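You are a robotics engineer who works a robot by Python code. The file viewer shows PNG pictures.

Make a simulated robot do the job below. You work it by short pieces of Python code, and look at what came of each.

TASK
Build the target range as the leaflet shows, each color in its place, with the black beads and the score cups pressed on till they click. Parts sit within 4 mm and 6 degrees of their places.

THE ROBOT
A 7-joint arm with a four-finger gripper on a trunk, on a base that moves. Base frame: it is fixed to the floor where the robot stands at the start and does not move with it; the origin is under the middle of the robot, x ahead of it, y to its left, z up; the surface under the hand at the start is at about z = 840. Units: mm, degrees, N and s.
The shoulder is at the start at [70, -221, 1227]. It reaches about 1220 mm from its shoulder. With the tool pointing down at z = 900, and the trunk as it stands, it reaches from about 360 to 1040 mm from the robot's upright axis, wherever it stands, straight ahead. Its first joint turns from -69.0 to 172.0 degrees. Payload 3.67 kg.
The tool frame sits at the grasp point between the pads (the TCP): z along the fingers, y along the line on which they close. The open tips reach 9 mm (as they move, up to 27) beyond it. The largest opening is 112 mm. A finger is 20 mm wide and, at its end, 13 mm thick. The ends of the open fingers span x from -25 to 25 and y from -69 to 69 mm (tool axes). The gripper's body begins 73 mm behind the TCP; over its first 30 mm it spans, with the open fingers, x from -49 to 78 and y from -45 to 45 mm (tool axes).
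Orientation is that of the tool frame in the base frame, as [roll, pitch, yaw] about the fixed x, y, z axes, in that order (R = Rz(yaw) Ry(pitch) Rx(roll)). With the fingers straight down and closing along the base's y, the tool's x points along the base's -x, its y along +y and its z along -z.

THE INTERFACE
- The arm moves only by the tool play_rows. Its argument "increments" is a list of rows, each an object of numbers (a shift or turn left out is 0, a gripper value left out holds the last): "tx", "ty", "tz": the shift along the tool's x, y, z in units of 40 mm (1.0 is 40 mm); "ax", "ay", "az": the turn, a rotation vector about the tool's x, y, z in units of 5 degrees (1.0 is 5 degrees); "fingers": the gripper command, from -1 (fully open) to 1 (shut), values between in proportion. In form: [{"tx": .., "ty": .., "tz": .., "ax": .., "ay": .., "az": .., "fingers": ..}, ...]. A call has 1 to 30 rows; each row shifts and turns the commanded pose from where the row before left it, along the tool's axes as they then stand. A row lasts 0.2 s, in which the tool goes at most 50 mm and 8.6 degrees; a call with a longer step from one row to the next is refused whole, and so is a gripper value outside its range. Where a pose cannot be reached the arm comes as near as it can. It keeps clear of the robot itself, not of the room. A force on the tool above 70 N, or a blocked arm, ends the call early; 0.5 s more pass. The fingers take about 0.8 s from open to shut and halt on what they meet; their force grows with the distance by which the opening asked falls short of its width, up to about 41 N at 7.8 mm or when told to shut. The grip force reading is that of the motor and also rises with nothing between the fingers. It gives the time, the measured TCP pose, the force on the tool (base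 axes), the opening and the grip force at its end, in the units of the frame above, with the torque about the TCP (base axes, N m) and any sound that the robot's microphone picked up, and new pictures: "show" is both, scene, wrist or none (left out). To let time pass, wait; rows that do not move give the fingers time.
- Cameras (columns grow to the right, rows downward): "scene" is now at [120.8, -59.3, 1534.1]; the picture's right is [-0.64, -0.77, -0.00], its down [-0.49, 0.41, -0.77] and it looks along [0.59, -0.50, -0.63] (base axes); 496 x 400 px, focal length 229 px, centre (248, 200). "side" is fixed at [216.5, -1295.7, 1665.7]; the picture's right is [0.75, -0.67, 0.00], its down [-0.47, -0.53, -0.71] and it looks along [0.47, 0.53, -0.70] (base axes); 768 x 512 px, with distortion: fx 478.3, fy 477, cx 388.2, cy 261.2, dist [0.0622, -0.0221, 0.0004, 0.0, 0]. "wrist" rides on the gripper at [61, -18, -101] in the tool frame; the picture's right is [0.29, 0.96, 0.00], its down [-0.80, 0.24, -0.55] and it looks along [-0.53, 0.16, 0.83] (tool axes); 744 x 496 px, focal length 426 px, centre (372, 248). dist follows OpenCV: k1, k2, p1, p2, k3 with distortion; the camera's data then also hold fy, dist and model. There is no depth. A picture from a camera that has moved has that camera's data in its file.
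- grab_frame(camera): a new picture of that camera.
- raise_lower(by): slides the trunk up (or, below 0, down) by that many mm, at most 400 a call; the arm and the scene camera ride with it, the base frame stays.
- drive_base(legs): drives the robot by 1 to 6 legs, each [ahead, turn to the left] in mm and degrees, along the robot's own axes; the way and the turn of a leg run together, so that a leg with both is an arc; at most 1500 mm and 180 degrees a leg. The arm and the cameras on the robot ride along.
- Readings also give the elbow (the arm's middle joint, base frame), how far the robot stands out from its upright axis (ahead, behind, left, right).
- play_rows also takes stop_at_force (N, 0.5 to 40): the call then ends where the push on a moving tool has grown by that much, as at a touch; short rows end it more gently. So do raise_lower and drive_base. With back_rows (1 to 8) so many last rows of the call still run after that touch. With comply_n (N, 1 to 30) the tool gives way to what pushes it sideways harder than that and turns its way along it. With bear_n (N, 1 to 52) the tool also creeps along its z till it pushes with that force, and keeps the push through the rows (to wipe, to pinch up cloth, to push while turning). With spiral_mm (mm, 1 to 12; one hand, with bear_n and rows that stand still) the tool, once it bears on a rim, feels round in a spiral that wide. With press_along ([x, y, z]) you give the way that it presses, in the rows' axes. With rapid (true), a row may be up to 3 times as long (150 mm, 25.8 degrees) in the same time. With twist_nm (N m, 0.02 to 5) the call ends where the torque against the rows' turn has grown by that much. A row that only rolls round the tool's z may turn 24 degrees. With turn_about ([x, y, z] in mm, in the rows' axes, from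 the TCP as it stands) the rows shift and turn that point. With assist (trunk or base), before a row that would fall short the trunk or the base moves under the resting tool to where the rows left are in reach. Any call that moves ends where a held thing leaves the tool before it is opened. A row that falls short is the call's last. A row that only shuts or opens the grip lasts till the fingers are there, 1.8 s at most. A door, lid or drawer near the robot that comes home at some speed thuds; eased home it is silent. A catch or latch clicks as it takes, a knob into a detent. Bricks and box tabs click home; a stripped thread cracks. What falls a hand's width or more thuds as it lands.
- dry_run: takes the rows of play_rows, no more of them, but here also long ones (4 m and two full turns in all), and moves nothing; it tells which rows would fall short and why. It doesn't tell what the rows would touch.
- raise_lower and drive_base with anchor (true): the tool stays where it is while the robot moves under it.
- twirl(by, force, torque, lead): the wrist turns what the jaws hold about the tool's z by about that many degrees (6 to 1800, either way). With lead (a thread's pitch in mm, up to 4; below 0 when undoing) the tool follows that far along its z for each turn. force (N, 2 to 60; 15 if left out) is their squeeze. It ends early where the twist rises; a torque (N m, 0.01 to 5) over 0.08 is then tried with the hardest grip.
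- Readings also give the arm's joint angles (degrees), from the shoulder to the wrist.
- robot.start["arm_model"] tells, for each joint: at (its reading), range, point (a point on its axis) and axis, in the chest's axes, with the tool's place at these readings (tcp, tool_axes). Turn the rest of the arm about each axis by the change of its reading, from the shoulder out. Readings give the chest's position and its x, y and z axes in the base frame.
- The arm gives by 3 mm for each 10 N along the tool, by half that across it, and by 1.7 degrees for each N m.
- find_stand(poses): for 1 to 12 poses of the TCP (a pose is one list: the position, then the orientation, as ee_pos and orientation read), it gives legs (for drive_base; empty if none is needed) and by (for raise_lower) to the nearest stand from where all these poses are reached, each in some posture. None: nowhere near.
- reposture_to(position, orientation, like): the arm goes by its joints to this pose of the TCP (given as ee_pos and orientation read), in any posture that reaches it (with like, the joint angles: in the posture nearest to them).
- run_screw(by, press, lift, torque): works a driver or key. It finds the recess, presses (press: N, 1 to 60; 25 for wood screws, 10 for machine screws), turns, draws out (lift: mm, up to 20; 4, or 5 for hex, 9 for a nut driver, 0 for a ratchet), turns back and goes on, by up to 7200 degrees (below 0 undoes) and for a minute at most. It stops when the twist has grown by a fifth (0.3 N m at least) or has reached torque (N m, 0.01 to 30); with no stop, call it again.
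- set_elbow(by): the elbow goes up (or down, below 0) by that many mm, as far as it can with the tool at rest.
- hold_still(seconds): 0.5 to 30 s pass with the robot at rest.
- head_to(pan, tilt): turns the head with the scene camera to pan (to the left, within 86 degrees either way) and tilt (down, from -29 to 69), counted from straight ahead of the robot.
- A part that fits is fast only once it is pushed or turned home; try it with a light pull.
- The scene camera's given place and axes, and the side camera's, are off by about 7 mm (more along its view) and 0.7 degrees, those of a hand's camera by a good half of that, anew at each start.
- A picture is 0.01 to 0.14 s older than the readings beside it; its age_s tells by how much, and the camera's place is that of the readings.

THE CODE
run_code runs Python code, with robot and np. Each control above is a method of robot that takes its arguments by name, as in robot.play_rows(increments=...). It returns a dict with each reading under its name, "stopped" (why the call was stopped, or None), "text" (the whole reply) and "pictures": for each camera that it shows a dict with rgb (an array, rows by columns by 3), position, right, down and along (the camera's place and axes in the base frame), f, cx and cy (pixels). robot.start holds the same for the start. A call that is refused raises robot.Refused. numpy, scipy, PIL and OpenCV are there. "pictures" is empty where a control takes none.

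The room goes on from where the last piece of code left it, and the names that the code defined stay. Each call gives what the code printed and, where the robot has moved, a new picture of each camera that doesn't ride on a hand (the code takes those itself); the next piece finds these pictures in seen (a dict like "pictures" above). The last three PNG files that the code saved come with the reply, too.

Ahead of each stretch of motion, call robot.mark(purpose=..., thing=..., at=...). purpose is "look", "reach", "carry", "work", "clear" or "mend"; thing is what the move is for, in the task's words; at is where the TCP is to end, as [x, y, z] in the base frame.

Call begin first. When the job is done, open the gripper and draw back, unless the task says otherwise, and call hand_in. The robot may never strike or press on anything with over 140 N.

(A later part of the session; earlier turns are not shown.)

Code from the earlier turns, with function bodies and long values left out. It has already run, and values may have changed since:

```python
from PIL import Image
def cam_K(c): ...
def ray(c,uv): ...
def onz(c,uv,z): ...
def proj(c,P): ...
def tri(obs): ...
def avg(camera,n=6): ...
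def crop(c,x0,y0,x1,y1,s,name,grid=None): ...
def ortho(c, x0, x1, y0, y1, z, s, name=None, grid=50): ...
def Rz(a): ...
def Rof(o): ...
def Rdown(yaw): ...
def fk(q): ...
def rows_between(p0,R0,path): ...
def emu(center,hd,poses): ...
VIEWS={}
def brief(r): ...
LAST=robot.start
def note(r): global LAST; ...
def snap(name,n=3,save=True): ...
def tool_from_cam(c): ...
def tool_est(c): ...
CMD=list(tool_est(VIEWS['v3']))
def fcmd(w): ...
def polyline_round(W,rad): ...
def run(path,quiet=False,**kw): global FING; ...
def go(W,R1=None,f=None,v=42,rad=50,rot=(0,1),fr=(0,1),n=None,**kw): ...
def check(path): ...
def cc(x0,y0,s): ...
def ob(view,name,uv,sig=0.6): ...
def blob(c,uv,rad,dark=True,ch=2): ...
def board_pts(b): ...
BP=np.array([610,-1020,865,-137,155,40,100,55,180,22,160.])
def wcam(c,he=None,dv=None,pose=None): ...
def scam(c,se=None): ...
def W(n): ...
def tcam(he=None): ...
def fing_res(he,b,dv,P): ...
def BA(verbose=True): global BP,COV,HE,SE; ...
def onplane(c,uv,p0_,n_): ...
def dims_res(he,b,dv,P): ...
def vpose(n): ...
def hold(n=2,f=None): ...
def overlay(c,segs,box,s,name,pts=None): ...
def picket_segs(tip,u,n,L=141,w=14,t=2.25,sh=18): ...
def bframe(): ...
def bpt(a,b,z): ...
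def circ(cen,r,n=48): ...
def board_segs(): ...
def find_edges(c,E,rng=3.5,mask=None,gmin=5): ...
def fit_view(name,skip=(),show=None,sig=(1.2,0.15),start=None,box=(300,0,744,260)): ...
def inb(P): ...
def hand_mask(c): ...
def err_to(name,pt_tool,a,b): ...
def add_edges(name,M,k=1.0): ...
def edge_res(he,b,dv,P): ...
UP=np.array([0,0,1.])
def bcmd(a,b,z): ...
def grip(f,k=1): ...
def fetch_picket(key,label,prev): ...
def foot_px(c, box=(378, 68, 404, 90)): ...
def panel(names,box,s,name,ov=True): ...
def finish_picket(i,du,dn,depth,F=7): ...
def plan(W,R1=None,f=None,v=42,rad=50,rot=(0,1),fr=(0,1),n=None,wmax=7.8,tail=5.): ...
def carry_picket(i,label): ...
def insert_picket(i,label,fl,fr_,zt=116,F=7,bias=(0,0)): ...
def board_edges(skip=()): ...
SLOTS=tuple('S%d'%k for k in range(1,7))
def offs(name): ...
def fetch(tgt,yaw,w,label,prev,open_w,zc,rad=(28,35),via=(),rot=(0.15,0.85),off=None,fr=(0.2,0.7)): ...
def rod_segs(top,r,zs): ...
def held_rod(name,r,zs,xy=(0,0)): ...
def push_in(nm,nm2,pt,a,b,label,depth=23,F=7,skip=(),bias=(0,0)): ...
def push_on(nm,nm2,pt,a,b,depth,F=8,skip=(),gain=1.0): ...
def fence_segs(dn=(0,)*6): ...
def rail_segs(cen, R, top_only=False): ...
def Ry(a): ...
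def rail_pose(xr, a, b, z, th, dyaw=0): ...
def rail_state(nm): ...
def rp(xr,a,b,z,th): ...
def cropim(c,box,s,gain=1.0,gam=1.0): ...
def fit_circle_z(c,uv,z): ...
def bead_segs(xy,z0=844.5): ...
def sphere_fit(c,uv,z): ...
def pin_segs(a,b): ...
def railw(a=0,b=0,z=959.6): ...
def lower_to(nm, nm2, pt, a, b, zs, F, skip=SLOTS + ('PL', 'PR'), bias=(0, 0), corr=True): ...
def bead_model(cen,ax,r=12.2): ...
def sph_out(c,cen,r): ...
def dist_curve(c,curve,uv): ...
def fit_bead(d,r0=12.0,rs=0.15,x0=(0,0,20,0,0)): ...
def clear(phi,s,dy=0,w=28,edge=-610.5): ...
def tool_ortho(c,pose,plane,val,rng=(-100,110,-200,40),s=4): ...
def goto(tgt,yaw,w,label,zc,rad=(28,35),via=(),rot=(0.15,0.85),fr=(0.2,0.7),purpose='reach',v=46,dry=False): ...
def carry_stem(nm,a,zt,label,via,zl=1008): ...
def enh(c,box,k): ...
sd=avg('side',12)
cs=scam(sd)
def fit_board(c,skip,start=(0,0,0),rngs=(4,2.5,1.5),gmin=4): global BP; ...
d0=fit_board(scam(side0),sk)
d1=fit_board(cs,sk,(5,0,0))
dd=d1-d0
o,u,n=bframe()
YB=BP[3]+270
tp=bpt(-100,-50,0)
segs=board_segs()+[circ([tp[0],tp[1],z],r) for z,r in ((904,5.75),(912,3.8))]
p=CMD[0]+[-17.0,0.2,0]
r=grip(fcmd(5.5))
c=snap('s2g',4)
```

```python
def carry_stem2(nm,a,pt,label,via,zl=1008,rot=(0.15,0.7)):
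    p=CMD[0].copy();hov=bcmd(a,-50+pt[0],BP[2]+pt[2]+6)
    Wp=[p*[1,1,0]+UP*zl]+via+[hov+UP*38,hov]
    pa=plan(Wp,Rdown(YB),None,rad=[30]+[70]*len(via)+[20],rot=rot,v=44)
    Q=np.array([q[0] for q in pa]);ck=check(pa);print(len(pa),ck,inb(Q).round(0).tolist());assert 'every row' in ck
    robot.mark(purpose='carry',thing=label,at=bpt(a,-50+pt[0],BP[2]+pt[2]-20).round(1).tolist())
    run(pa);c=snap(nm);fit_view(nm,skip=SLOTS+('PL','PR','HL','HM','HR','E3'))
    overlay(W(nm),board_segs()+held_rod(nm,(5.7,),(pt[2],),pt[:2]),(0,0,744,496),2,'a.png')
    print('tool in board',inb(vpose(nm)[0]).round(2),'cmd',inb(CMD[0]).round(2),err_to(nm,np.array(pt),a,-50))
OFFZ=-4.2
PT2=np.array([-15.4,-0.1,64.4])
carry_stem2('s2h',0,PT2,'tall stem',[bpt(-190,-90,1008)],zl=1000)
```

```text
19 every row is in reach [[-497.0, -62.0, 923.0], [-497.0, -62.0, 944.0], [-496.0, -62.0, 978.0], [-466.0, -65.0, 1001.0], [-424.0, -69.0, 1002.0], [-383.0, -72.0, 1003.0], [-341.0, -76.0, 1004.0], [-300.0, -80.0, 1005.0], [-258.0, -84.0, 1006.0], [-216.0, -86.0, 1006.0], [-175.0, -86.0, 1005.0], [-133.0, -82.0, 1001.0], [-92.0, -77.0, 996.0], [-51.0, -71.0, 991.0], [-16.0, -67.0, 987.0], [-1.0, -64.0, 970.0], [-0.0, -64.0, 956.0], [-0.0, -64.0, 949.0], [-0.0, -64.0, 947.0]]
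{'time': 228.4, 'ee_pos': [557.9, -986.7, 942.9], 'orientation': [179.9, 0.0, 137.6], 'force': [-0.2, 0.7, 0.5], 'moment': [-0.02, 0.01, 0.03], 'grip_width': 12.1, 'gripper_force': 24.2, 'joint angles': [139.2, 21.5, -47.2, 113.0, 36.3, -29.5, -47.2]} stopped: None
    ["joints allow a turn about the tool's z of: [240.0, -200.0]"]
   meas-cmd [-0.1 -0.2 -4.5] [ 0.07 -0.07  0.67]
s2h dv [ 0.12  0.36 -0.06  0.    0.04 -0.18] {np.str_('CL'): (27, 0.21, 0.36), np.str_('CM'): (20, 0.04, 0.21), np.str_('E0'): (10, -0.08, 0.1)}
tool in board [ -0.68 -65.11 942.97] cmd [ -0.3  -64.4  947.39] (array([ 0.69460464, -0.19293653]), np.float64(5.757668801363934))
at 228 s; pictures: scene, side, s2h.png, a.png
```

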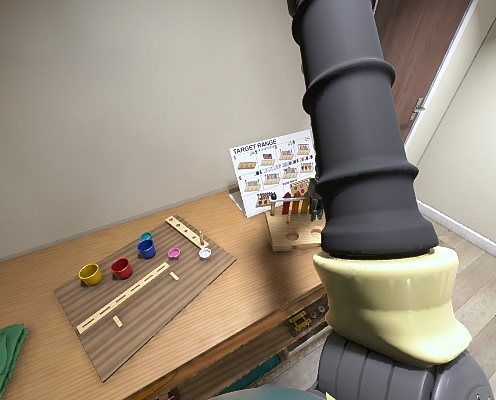

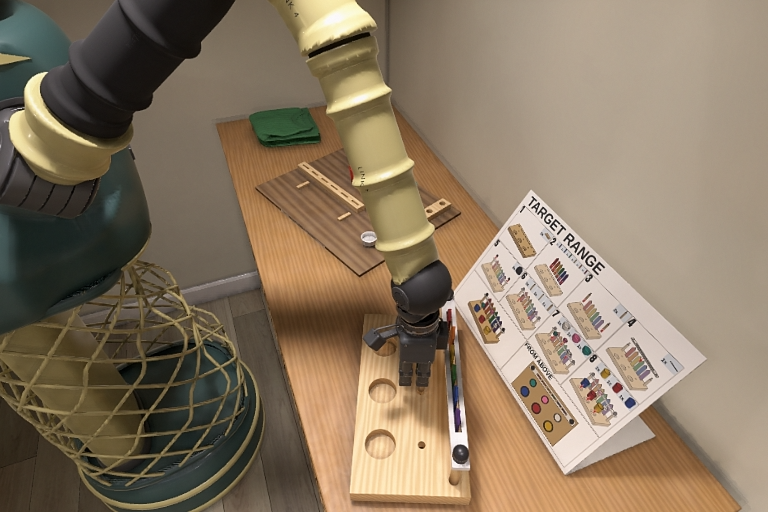

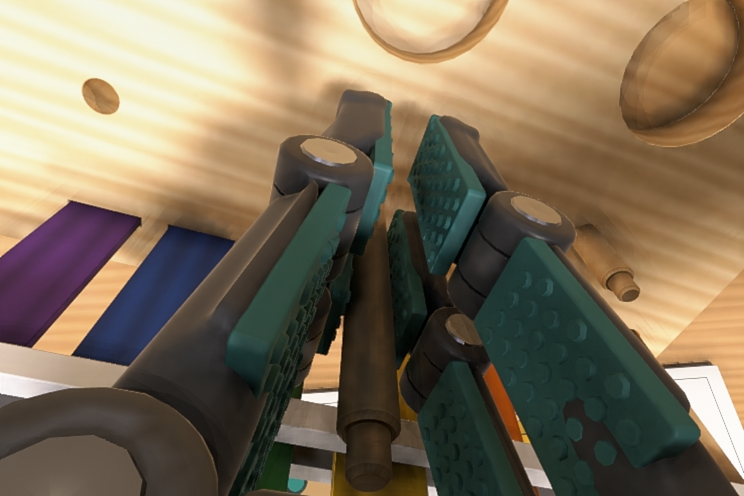

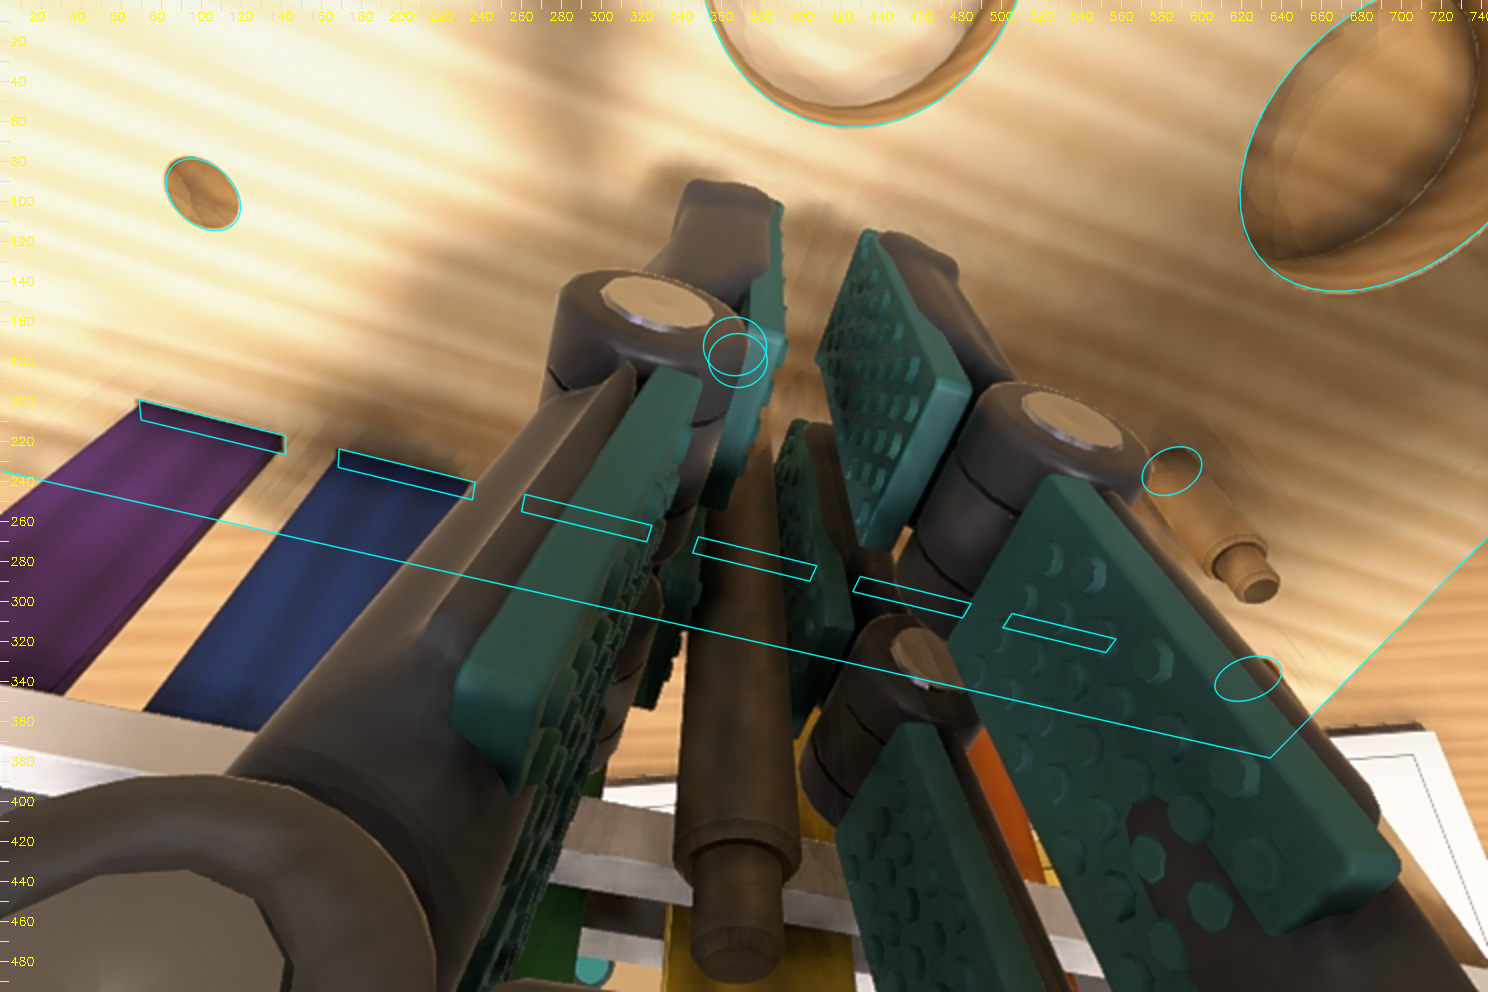

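```python
SKH=SLOTS+('PL','PR','HL','HM','E3')
d=push_in('s2h','s2i',PT2,0,-50,'tall stem',depth=20,F=6,skip=SKH)
```

```text
err [ 0.69 -0.19] h 5.8
{'time': 230.8, 'ee_pos': [555.9, -986.4, 916.0], 'orientation': [180.0, -0.1, 137.1], 'force': [-1.0, 0.8, 1.0], 'moment': [-0.03, 0.0, -0.03], 'grip_width': 12.1, 'gripper_force': 24.4, 'joint angles': [137.7, 23.8, -45.5, 112.5, 36.7, -27.0, -47.2]} stopped: stopped in row 8: the force on the tool changed by as much as was asked; the commanded pose now lies on the row's line, as far along as the tool got
    ["joints allow a turn about the tool's z of: [240.0, -200.0]", "stopped in row 8: the force on the tool changed by as much as was asked; the commanded pose now lies on the row's line, as far along as the tool got"]
   meas-cmd [-1.5  0.4 -2.1] [0.07 0.07 0.17]
s2i dv [ 0.73  0.37  0.54 -0.01 -0.01 -0.02] {np.str_('CL'): (20, 0.14, 0.52), np.str_('CM'): (20, -0.15, 0.25), np.str_('E0'): (5, -0.1, 0.1), np.str_('HR'): (24, -0.14, 0.12)}
tool in board [  0.39 -65.61 916.55] cmd [  0.39 -64.59 920.97] depth 20.6
at 231 s; pictures: scene, side, s2i.png
```

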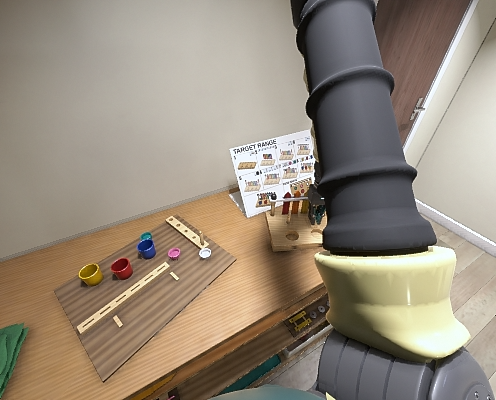

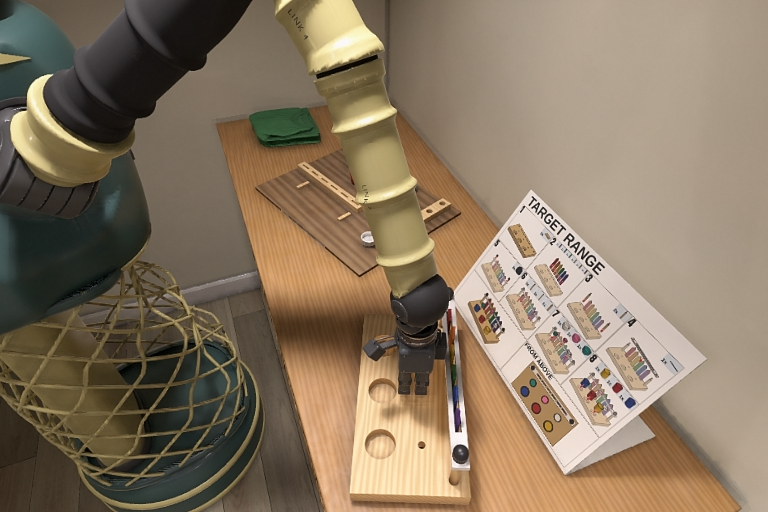

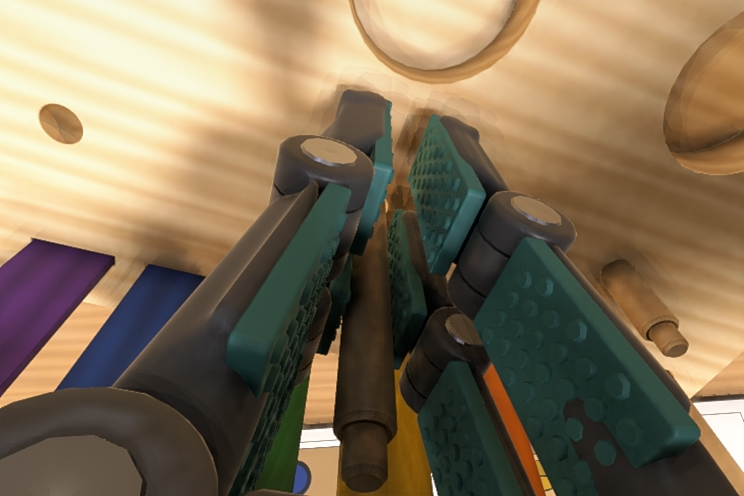

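```python
robot.mark(purpose='clear',thing='tall stem',at=np.round(vpose('s2i')[0],1).tolist())
r=grip(fcmd(28));brief(r)
c=snap('s2o');fit_view('s2o',skip=SKH)
overlay(W('s2o'),board_segs()+rod_segs(bpt(0,-50,0),(5.75,3.8),(959.6,967.6)),(0,0,744,496),2,'a.png')
```

```text
{'time': 231.3, 'ee_pos': [556.3, -986.3, 915.5], 'orientation': [180.0, -0.2, 137.1], 'force': [-0.3, -0.4, 0.0], 'moment': [0.02, 0.04, 0.02], 'grip_width': 27.6, 'gripper_force': 0.0, 'joint angles': [137.7, 23.8, -45.4, 112.5, 36.6, -27.0, -47.2]} stopped: None
    ['mean force: [0.27, 0.22, 0.35]', "joints allow a turn about the tool's z of: [240.0, -200.0]"]
s2o dv [ 0.84  0.42  0.63 -0.02 -0.02  0.01] {np.str_('CL'): (18, 0.11, 0.5), np.str_('CM'): (20, -0.08, 0.23), np.str_('E0'): (4, -0.14, 0.15), np.str_('HR'): (24, -0.14, 0.09)}
at 231 s; pictures: scene, side, s2o.png, a.png
```

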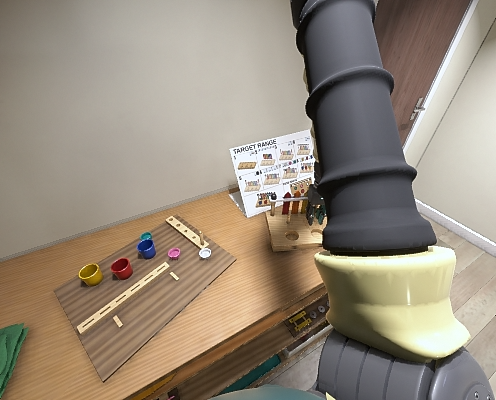

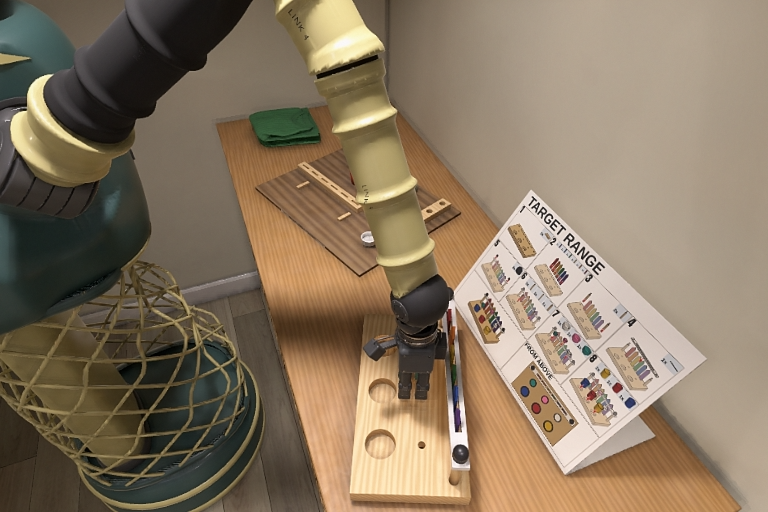

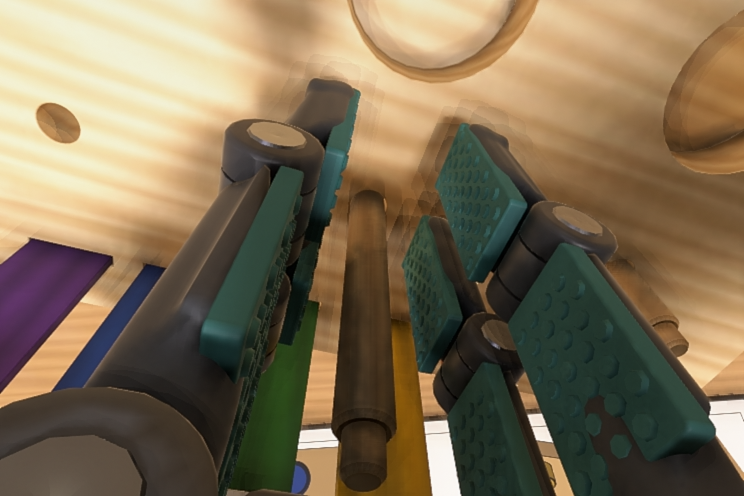

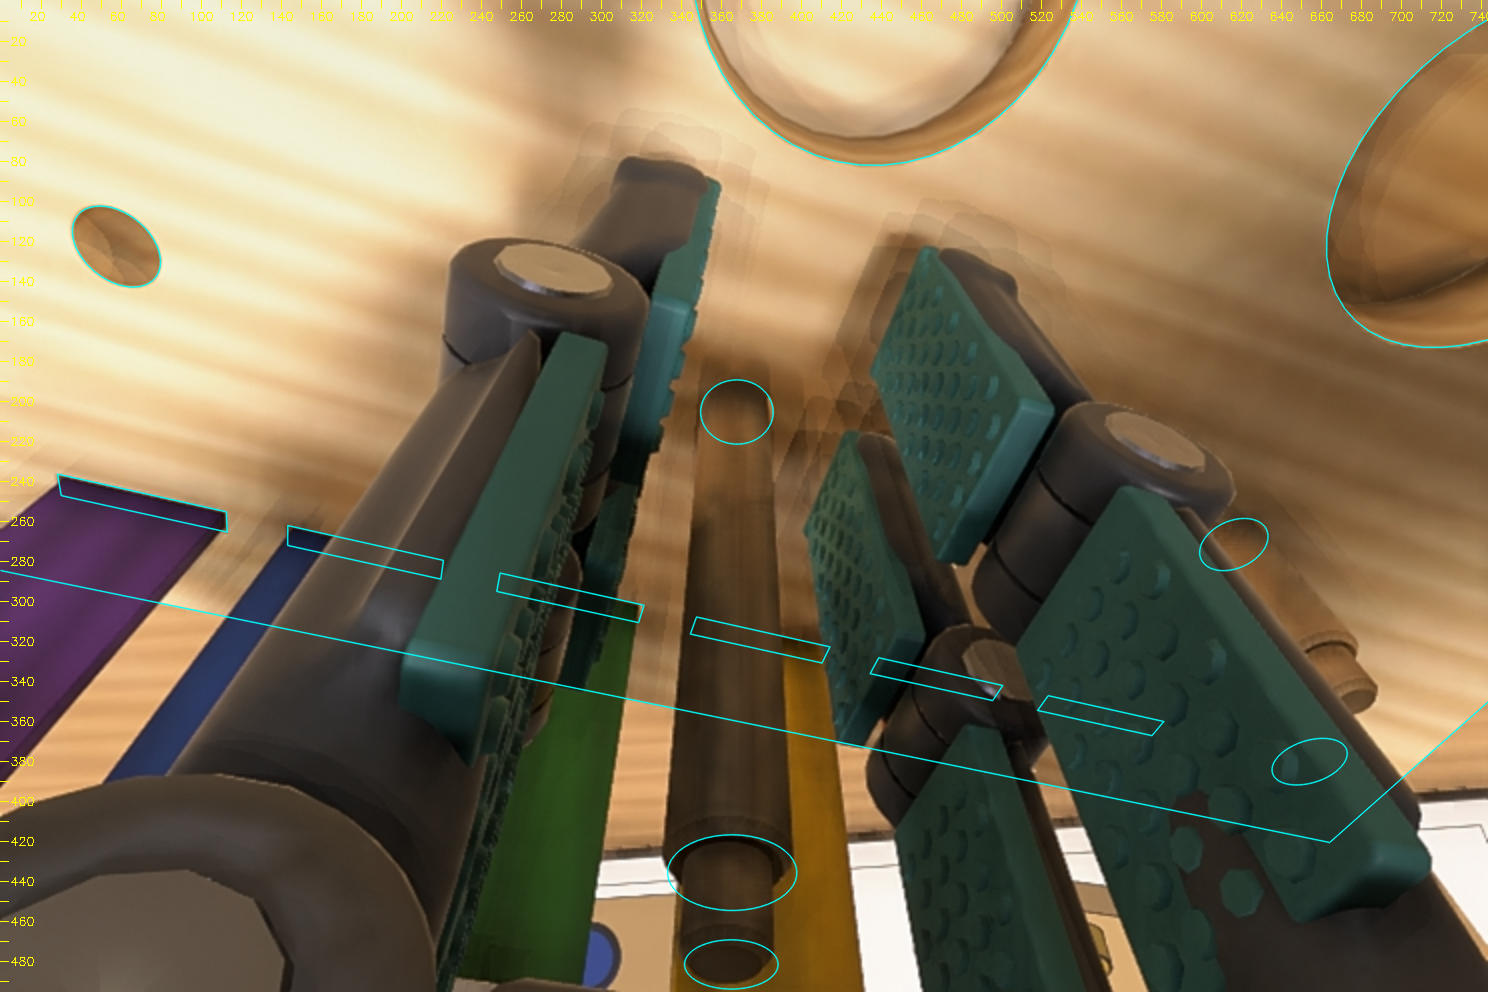

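```python
OFFT=np.array([-0.8,0.3,-4.2])
p=CMD[0].copy();t=np.array([799.0,-626.3,911.5])-OFFT
Wp=[p*[1,1,0]+UP*1022-6*n,bpt(-190,-95,1012),t*[1,1,0]+UP*992,t]
pa=plan(Wp,Rdown(180),None,rad=[24,70,25],rot=(0.3,0.8),v=46)
Q=np.array([q[0] for q in pa]);ck=check(pa);print(len(pa),ck,inb(Q).round(0).tolist());assert 'every row' in ck
robot.mark(purpose='reach',thing='medium stem',at=[799.0,-626.3,911.5])
r=run(pa)
c=snap('s3a',4);print(tool_est(c)[0],offs('s3a'))
overlay(W('s3a'),rod_segs((814.2,-626.3),(5.75,5.75,3.8,3.8),(864,926,926,934)),(280,120,520,420),3,'a.png')
```

```text
18 every row is in reach [[0.0, -65.0, 928.0], [0.0, -66.0, 950.0], [0.0, -69.0, 987.0], [-18.0, -73.0, 1021.0], [-61.0, -79.0, 1019.0], [-105.0, -84.0, 1016.0], [-149.0, -90.0, 1014.0], [-192.0, -96.0, 1011.0], [-236.0, -102.0, 1008.0], [-279.0, -109.0, 1005.0], [-322.0, -116.0, 1001.0], [-366.0, -123.0, 997.0], [-409.0, -130.0, 993.0], [-428.0, -134.0, 966.0], [-428.0, -134.0, 940.0], [-428.0, -134.0, 924.0], [-428.0, -134.0, 917.0], [-428.0, -134.0, 916.0]]
{'time': 235.4, 'ee_pos': [798.4, -627.2, 910.7], 'orientation': [180.0, 0.3, -179.9], 'force': [0.8, 1.2, -0.3], 'moment': [-0.01, -0.01, 0.03], 'grip_width': 27.6, 'gripper_force': 0.0, 'joint angles': [134.5, -5.1, -13.2, 116.9, 35.8, -22.4, -47.8]} stopped: None
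    ["joints allow a turn about the tool's z of: [70.0, -210.0]"]
   meas-cmd [-1.4 -0.6 -5. ] [ 0.  -0.3  0.1]
[ 798.88082439 -627.04901829  910.71184385] [-0.91917561 -0.44901829 -4.98815615]
at 235 s; pictures: scene, side, s3a.png, a.png
```

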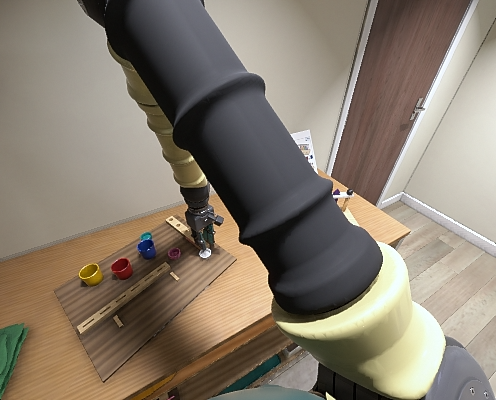

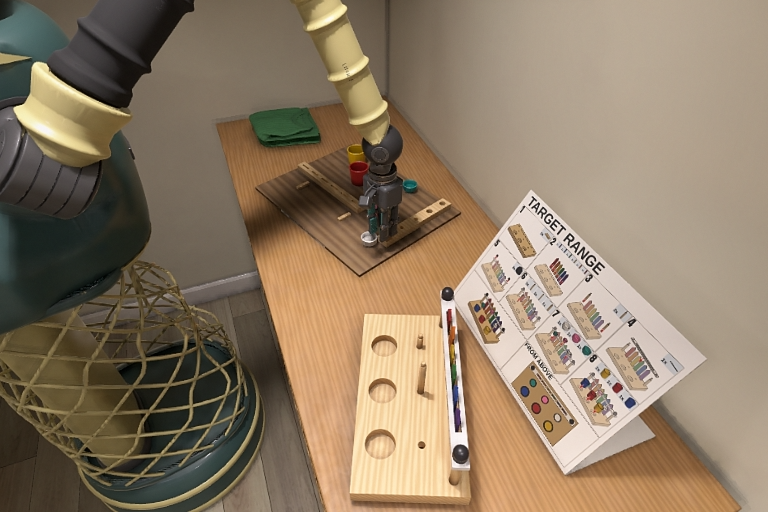

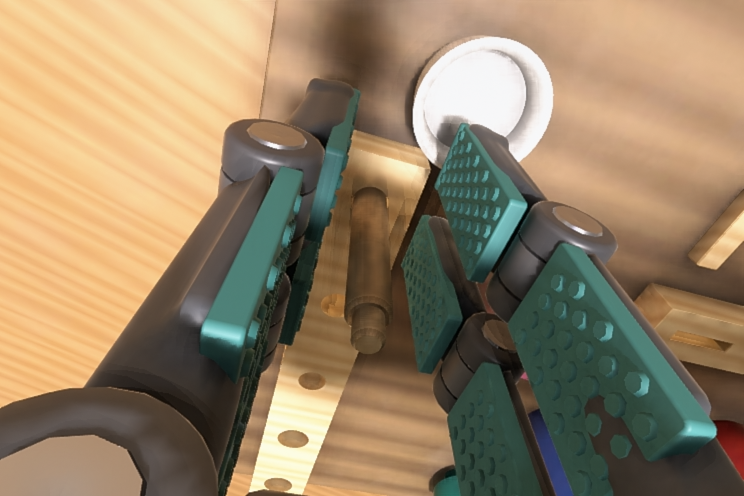

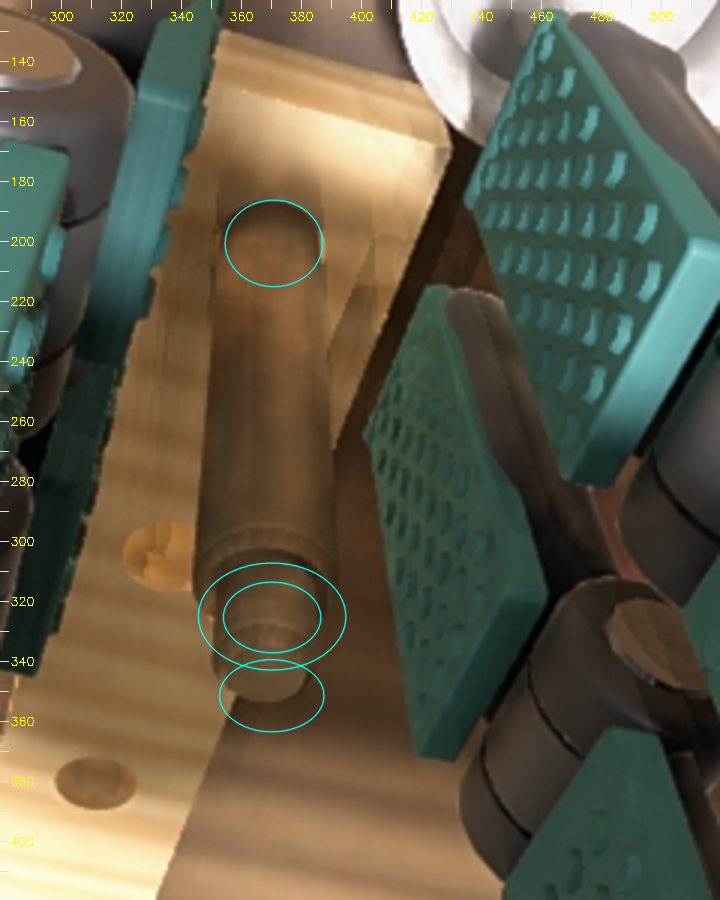

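```python
r=grip(fcmd(5.5));brief(r)
c=snap('s3g',3,save=False);pg,Rg=tool_est(c);print(pg,Rg.T@(np.array([814.3,-626.6,847.8])-pg))
assert 10<r['grip_width']<14
PT3=Rg.T@(np.array([814.3,-626.6,847.8])-pg);PT3[1]=PT3[1]*0.4
OFFZ=-4.5;OFFB=[-0.3,-0.8]
carry_stem2('s3h',100,PT3,'medium stem',[bpt(-190,-112,985),bpt(45,-108,985)],zl=975,rot=(0.15,0.6))
```

```text
{'time': 236.4, 'ee_pos': [798.2, -627.3, 910.8], 'orientation': [-180.0, 0.2, -179.5], 'force': [-1.0, 0.4, -0.5], 'moment': [0.01, 0.03, 0.01], 'grip_width': 12.1, 'gripper_force': 24.1, 'joint angles': [134.5, -4.9, -13.1, 116.9, 35.5, -22.4, -48.1]} stopped: None
    ['mean force: [-0.2, -0.03, -0.09]', "joints allow a turn about the tool's z of: [70.0, -210.0]"]
[ 797.89122456 -627.0405883   911.39478373] [-16.14384147   0.3393896   63.66317416]
19 every row is in reach [[-428.0, -134.0, 923.0], [-428.0, -134.0, 944.0], [-412.0, -132.0, 973.0], [-370.0, -128.0, 977.0], [-328.0, -124.0, 979.0], [-285.0, -121.0, 981.0], [-242.0, -117.0, 983.0], [-200.0, -114.0, 984.0], [-157.0, -112.0, 985.0], [-114.0, -111.0, 985.0], [-71.0, -110.0, 985.0], [-29.0, -109.0, 985.0], [14.0, -107.0, 985.0], [56.0, -96.0, 985.0], [86.0, -76.0, 985.0], [100.0, -66.0, 970.0], [100.0, -65.0, 955.0], [100.0, -65.0, 948.0], [100.0, -65.0, 947.0]]
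{'time': 240.7, 'ee_pos': [488.6, -1061.0, 941.6], 'orientation': [179.8, -0.1, 137.3], 'force': [0.4, -0.5, 0.4], 'moment': [-0.01, 0.0, 0.01], 'grip_width': 12.1, 'gripper_force': 24.5, 'joint angles': [141.1, 29.1, -54.0, 107.7, 33.1, -31.9, -52.2]} stopped: None
    ["joints allow a turn about the tool's z of: [250.0, -180.0]"]
   meas-cmd [-0.  -1.7 -5.4] [ 0.21 -0.06  0.37]
s3h dv [ 0.08 -0.49  0.16  0.02 -0.04 -0.02] {np.str_('CM'): (19, 0.31, 0.33), np.str_('CR'): (18, 0.05, 0.31), np.str_('E2'): (16, -0.02, 0.19)}
tool in board [102.31 -63.98 941.11] cmd [100.3  -65.34 946.95] (array([-1.81757645, -2.13755704]), np.float64(4.6507124390169565))
at 241 s; pictures: scene, side, s3h.png, a.png
```

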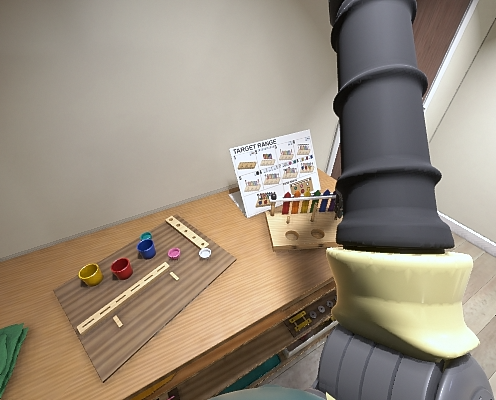

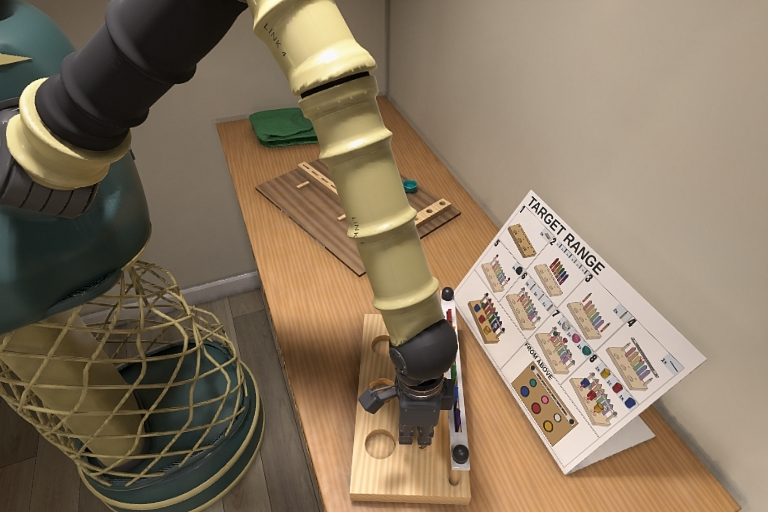

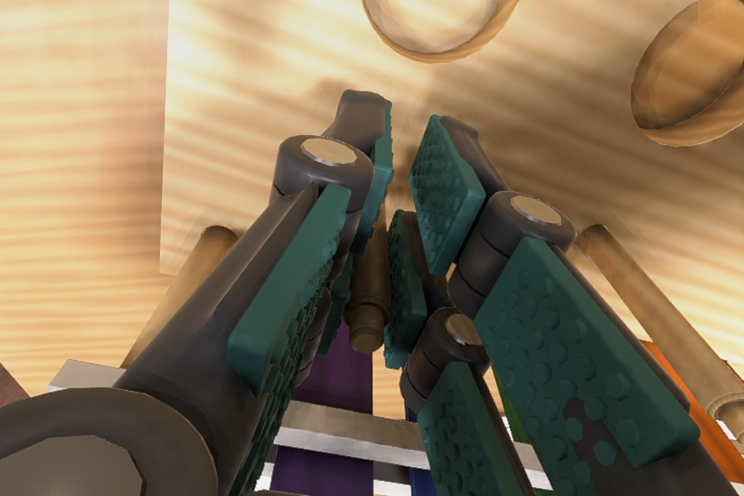

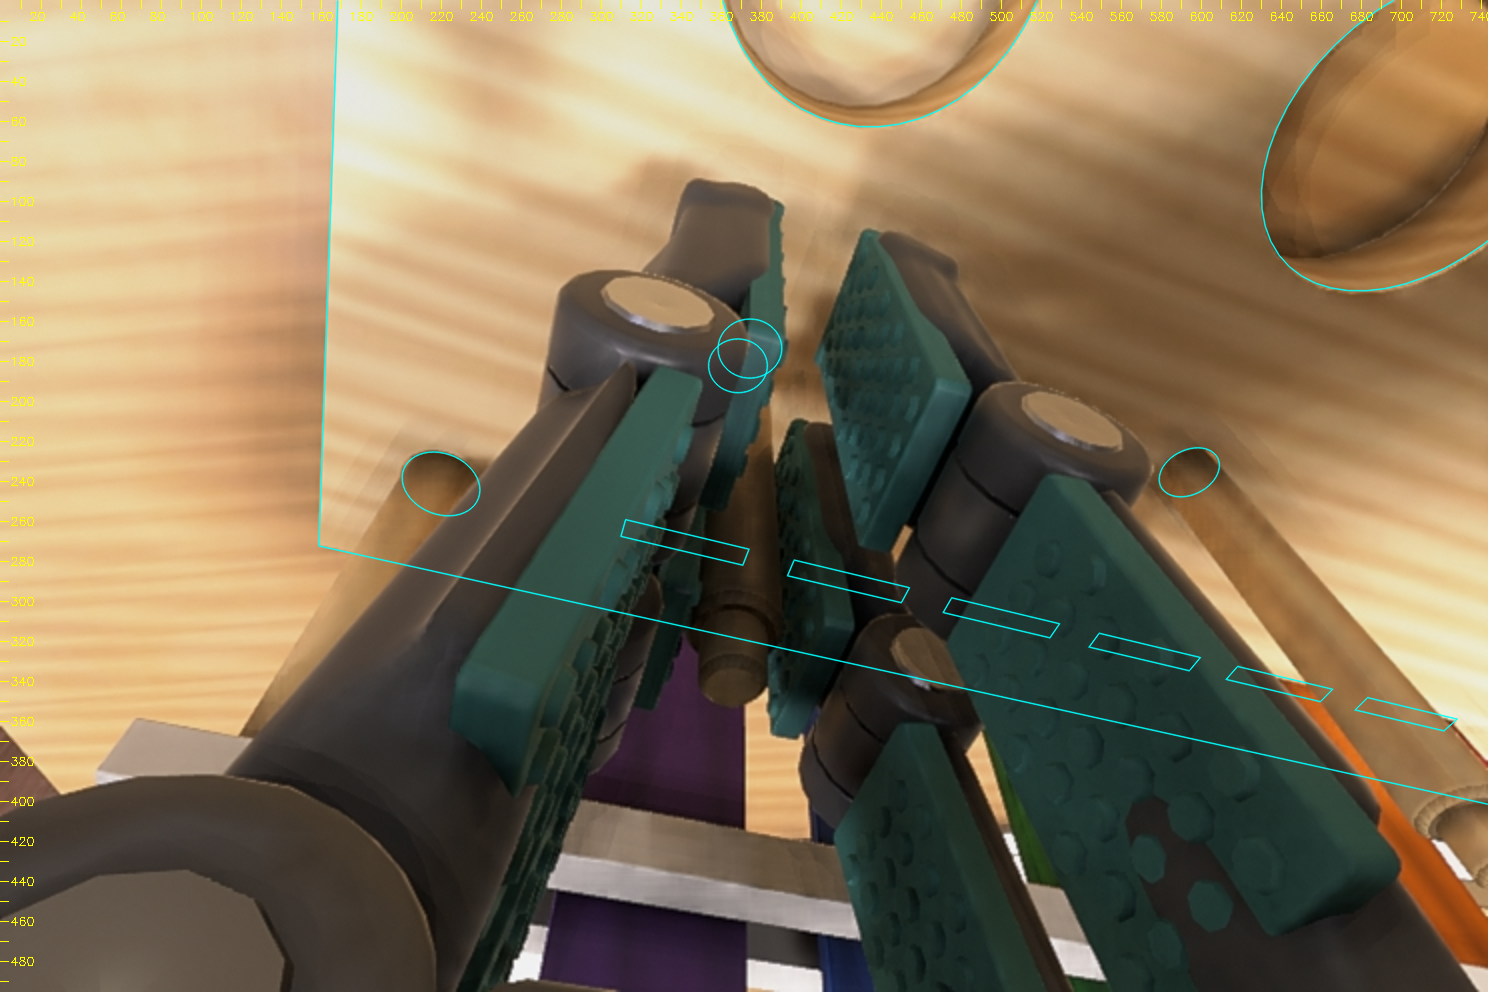

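```python
p_,R_=vpose('s3a');print(R_.T@(np.array([814.3,-626.6,847.8])-p_))
PT3=np.array([-15.5,0.1,63.4])
SKH=SLOTS+('PL','PR','HL','HM','HR','E3')
r=lower_to('s3h','s3i',PT3,100,-50,[BP[2]+3.5,BP[2]+1.8],6,skip=SKH)
e,h=err_to('s3i',PT3,100,-50);print(e,h)
if np.hypot(*e)<1.2 and not r['stopped']:
    d=push_in('s3i','s3j',PT3,100,-50,'medium stem',depth=20,F=6,skip=SKH)
```

```text
[-15.08457647   0.45591514  62.99285979]
err [-1.86 -1.49] z 877.7
{'time': 241.5, 'ee_pos': [487.6, -1058.2, 938.3], 'orientation': [179.8, -0.1, 137.3], 'force': [-0.8, -0.9, 0.1], 'moment': [-0.01, 0.03, 0.0], 'grip_width': 12.1, 'gripper_force': 23.9, 'joint angles': [141.1, 29.1, -53.7, 108.1, 33.1, -31.4, -52.2]} stopped: None
    ["joints allow a turn about the tool's z of: [250.0, -180.0]"]
   meas-cmd [-1.2 -1.3 -5.5] [ 0.21 -0.06  0.37]
s3i dv [ 0.7  -0.39  0.44  0.02 -0.09 -0.01] {np.str_('CM'): (23, 0.37, 0.4), np.str_('CR'): (20, 0.04, 0.28), np.str_('E2'): (16, -0.04, 0.2)}
point in board [ 99.08 -50.49 874.75] tool-cmd [ 1.09  0.86 -5.68]
[0.92119212 0.48942111] 1.9660132602724616
err [0.92 0.49] h 2.0
{'time': 243.8, 'ee_pos': [489.0, -1058.8, 915.6], 'orientation': [-179.7, -0.1, 137.0], 'force': [-2.6, -3.2, 0.3], 'moment': [-0.1, 0.04, -0.05], 'grip_width': 12.1, 'gripper_force': 24.9, 'joint angles': [139.7, 30.7, -52.1, 107.8, 33.3, -29.2, -52.0]} stopped: stopped in row 8: the force on the tool changed by as much as was asked; the commanded pose now lies on the row's line, as far along as the tool got
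    ["joints allow a turn about the tool's z of: [250.0, -180.0]", "stopped in row 8: the force on the tool changed by as much as was asked; the commanded pose now lies on the row's line, as far along as the tool got"]
   meas-cmd [ 0.5 -0.9 -2.8] [-0.15  0.28  0.07]
s3j dv [ 0.14  0.17  0.36  0.01 -0.01  0.04] {np.str_('CM'): (17, 0.12, 0.43), np.str_('CR'): (20, -0.05, 0.28), np.str_('E2'): (17, 0.01, 0.15)}
tool in board [ 99.39 -66.05 915.99] cmd [ 99.36 -66.35 921.67] depth 20.2
at 244 s; pictures: scene, side, s3i.png, s3j.png
```

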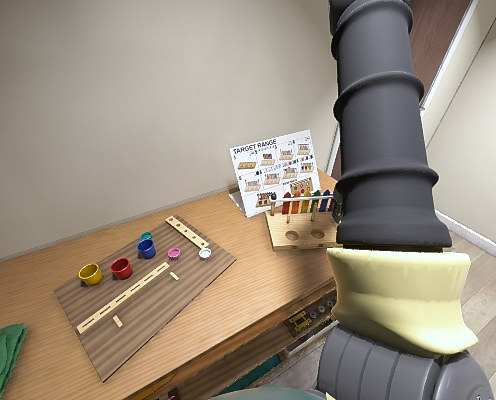

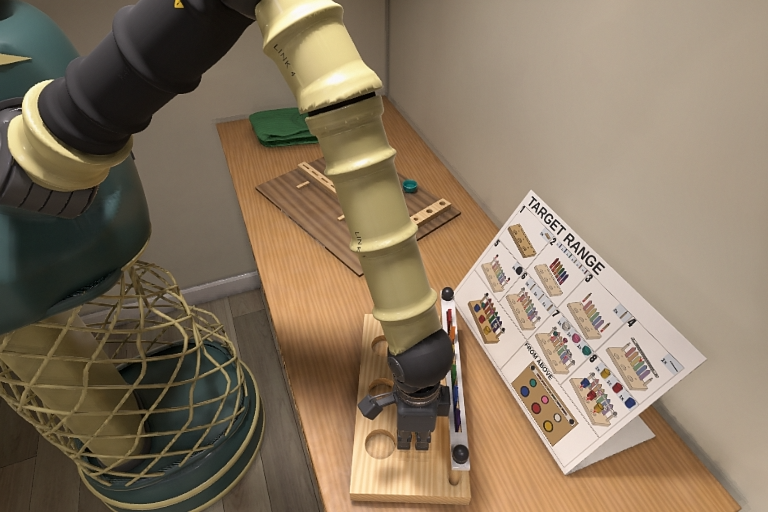

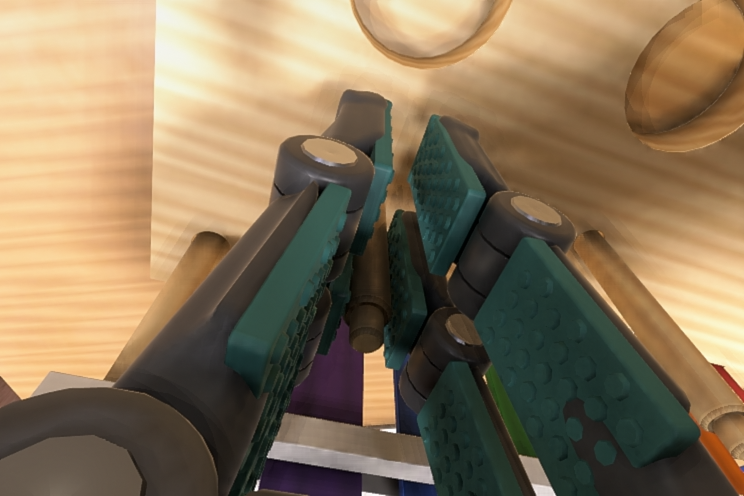

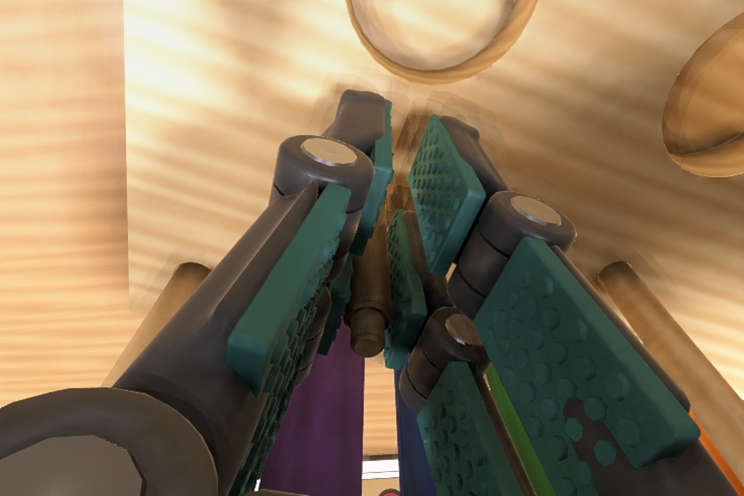

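```python
robot.mark(purpose='clear',thing='medium stem',at=np.round(vpose('s3j')[0],1).tolist())
r=grip(fcmd(28));brief(r)
c=snap('s3o',save=False);fit_view('s3o',skip=SKH)
overlay(W('s3o'),board_segs()+rod_segs(bpt(100,-50,0),(5.75,3.8),(928,936)),(100,0,744,496),2,'a.png')
A=cropim(VIEWS['s2c'],(590,30,744,210),5);B=cropim(VIEWS['s3a'],(400,20,570,200),5,0.9,1.6)
Image.fromarray(np.hstack([A,B])).save('b.png')
print(list(VIEWS))
```

```text
{'time': 244.3, 'ee_pos': [488.9, -1058.9, 916.1], 'orientation': [-179.7, -0.1, 137.0], 'force': [0.2, -1.1, -0.3], 'moment': [0.02, 0.03, 0.01], 'grip_width': 27.5, 'gripper_force': 0.1, 'joint angles': [139.6, 30.6, -52.1, 107.7, 33.3, -29.3, -51.9]} stopped: None
    ['mean force: [-0.67, -0.57, -0.2]', "joints allow a turn about the tool's z of: [250.0, -180.0]"]
s3o dv [ 0.94  0.29  0.77 -0.   -0.    0.04] {np.str_('CM'): (16, 0.16, 0.44), np.str_('CR'): (20, 0.02, 0.29), np.str_('E2'): (17, 0.06, 0.16)}
['v0', 'v1', 'v2', 'v3', 'v4', 'v5', 'v6', 'v7', 'v8', 'v9', 'p2a', 'p2b', 'p2c', 'p3a', 'p3b', 'p3b2', 'p3c', 'p4a', 'p4b', 'p4c', 'p5a', 'p5b', 'p5c', 'p6a', 'p6b', 'p6c', 'q1a', 'q1g', 'q1b', 'q1c', 'q2a', 'q2b', 'q2c', 'q2d', 'f1', 'r1', 'r2', 'r3', 'r4', 'r5', 'r6', 'b2a', 'b2g', 'b2b', 'b2c', 'b2d', 'b2e', 'b2f', 'b2h', 'b1a', 'b1b', 'b1g', 'b1c', 'b1d', 'b2i', 'b2j', 'b2k', 's1a', 's1g', 's1h', 's1b', 's1c', 's1d', 's1e', 's2a', 's2b', 's2c', 's2g', 's2h', 's2i', 's2o', 's3a', 's3g', 's3h', 's3i', 's3j', 's3o']
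at 245 s; pictures: scene, side, a.png, b.png
```

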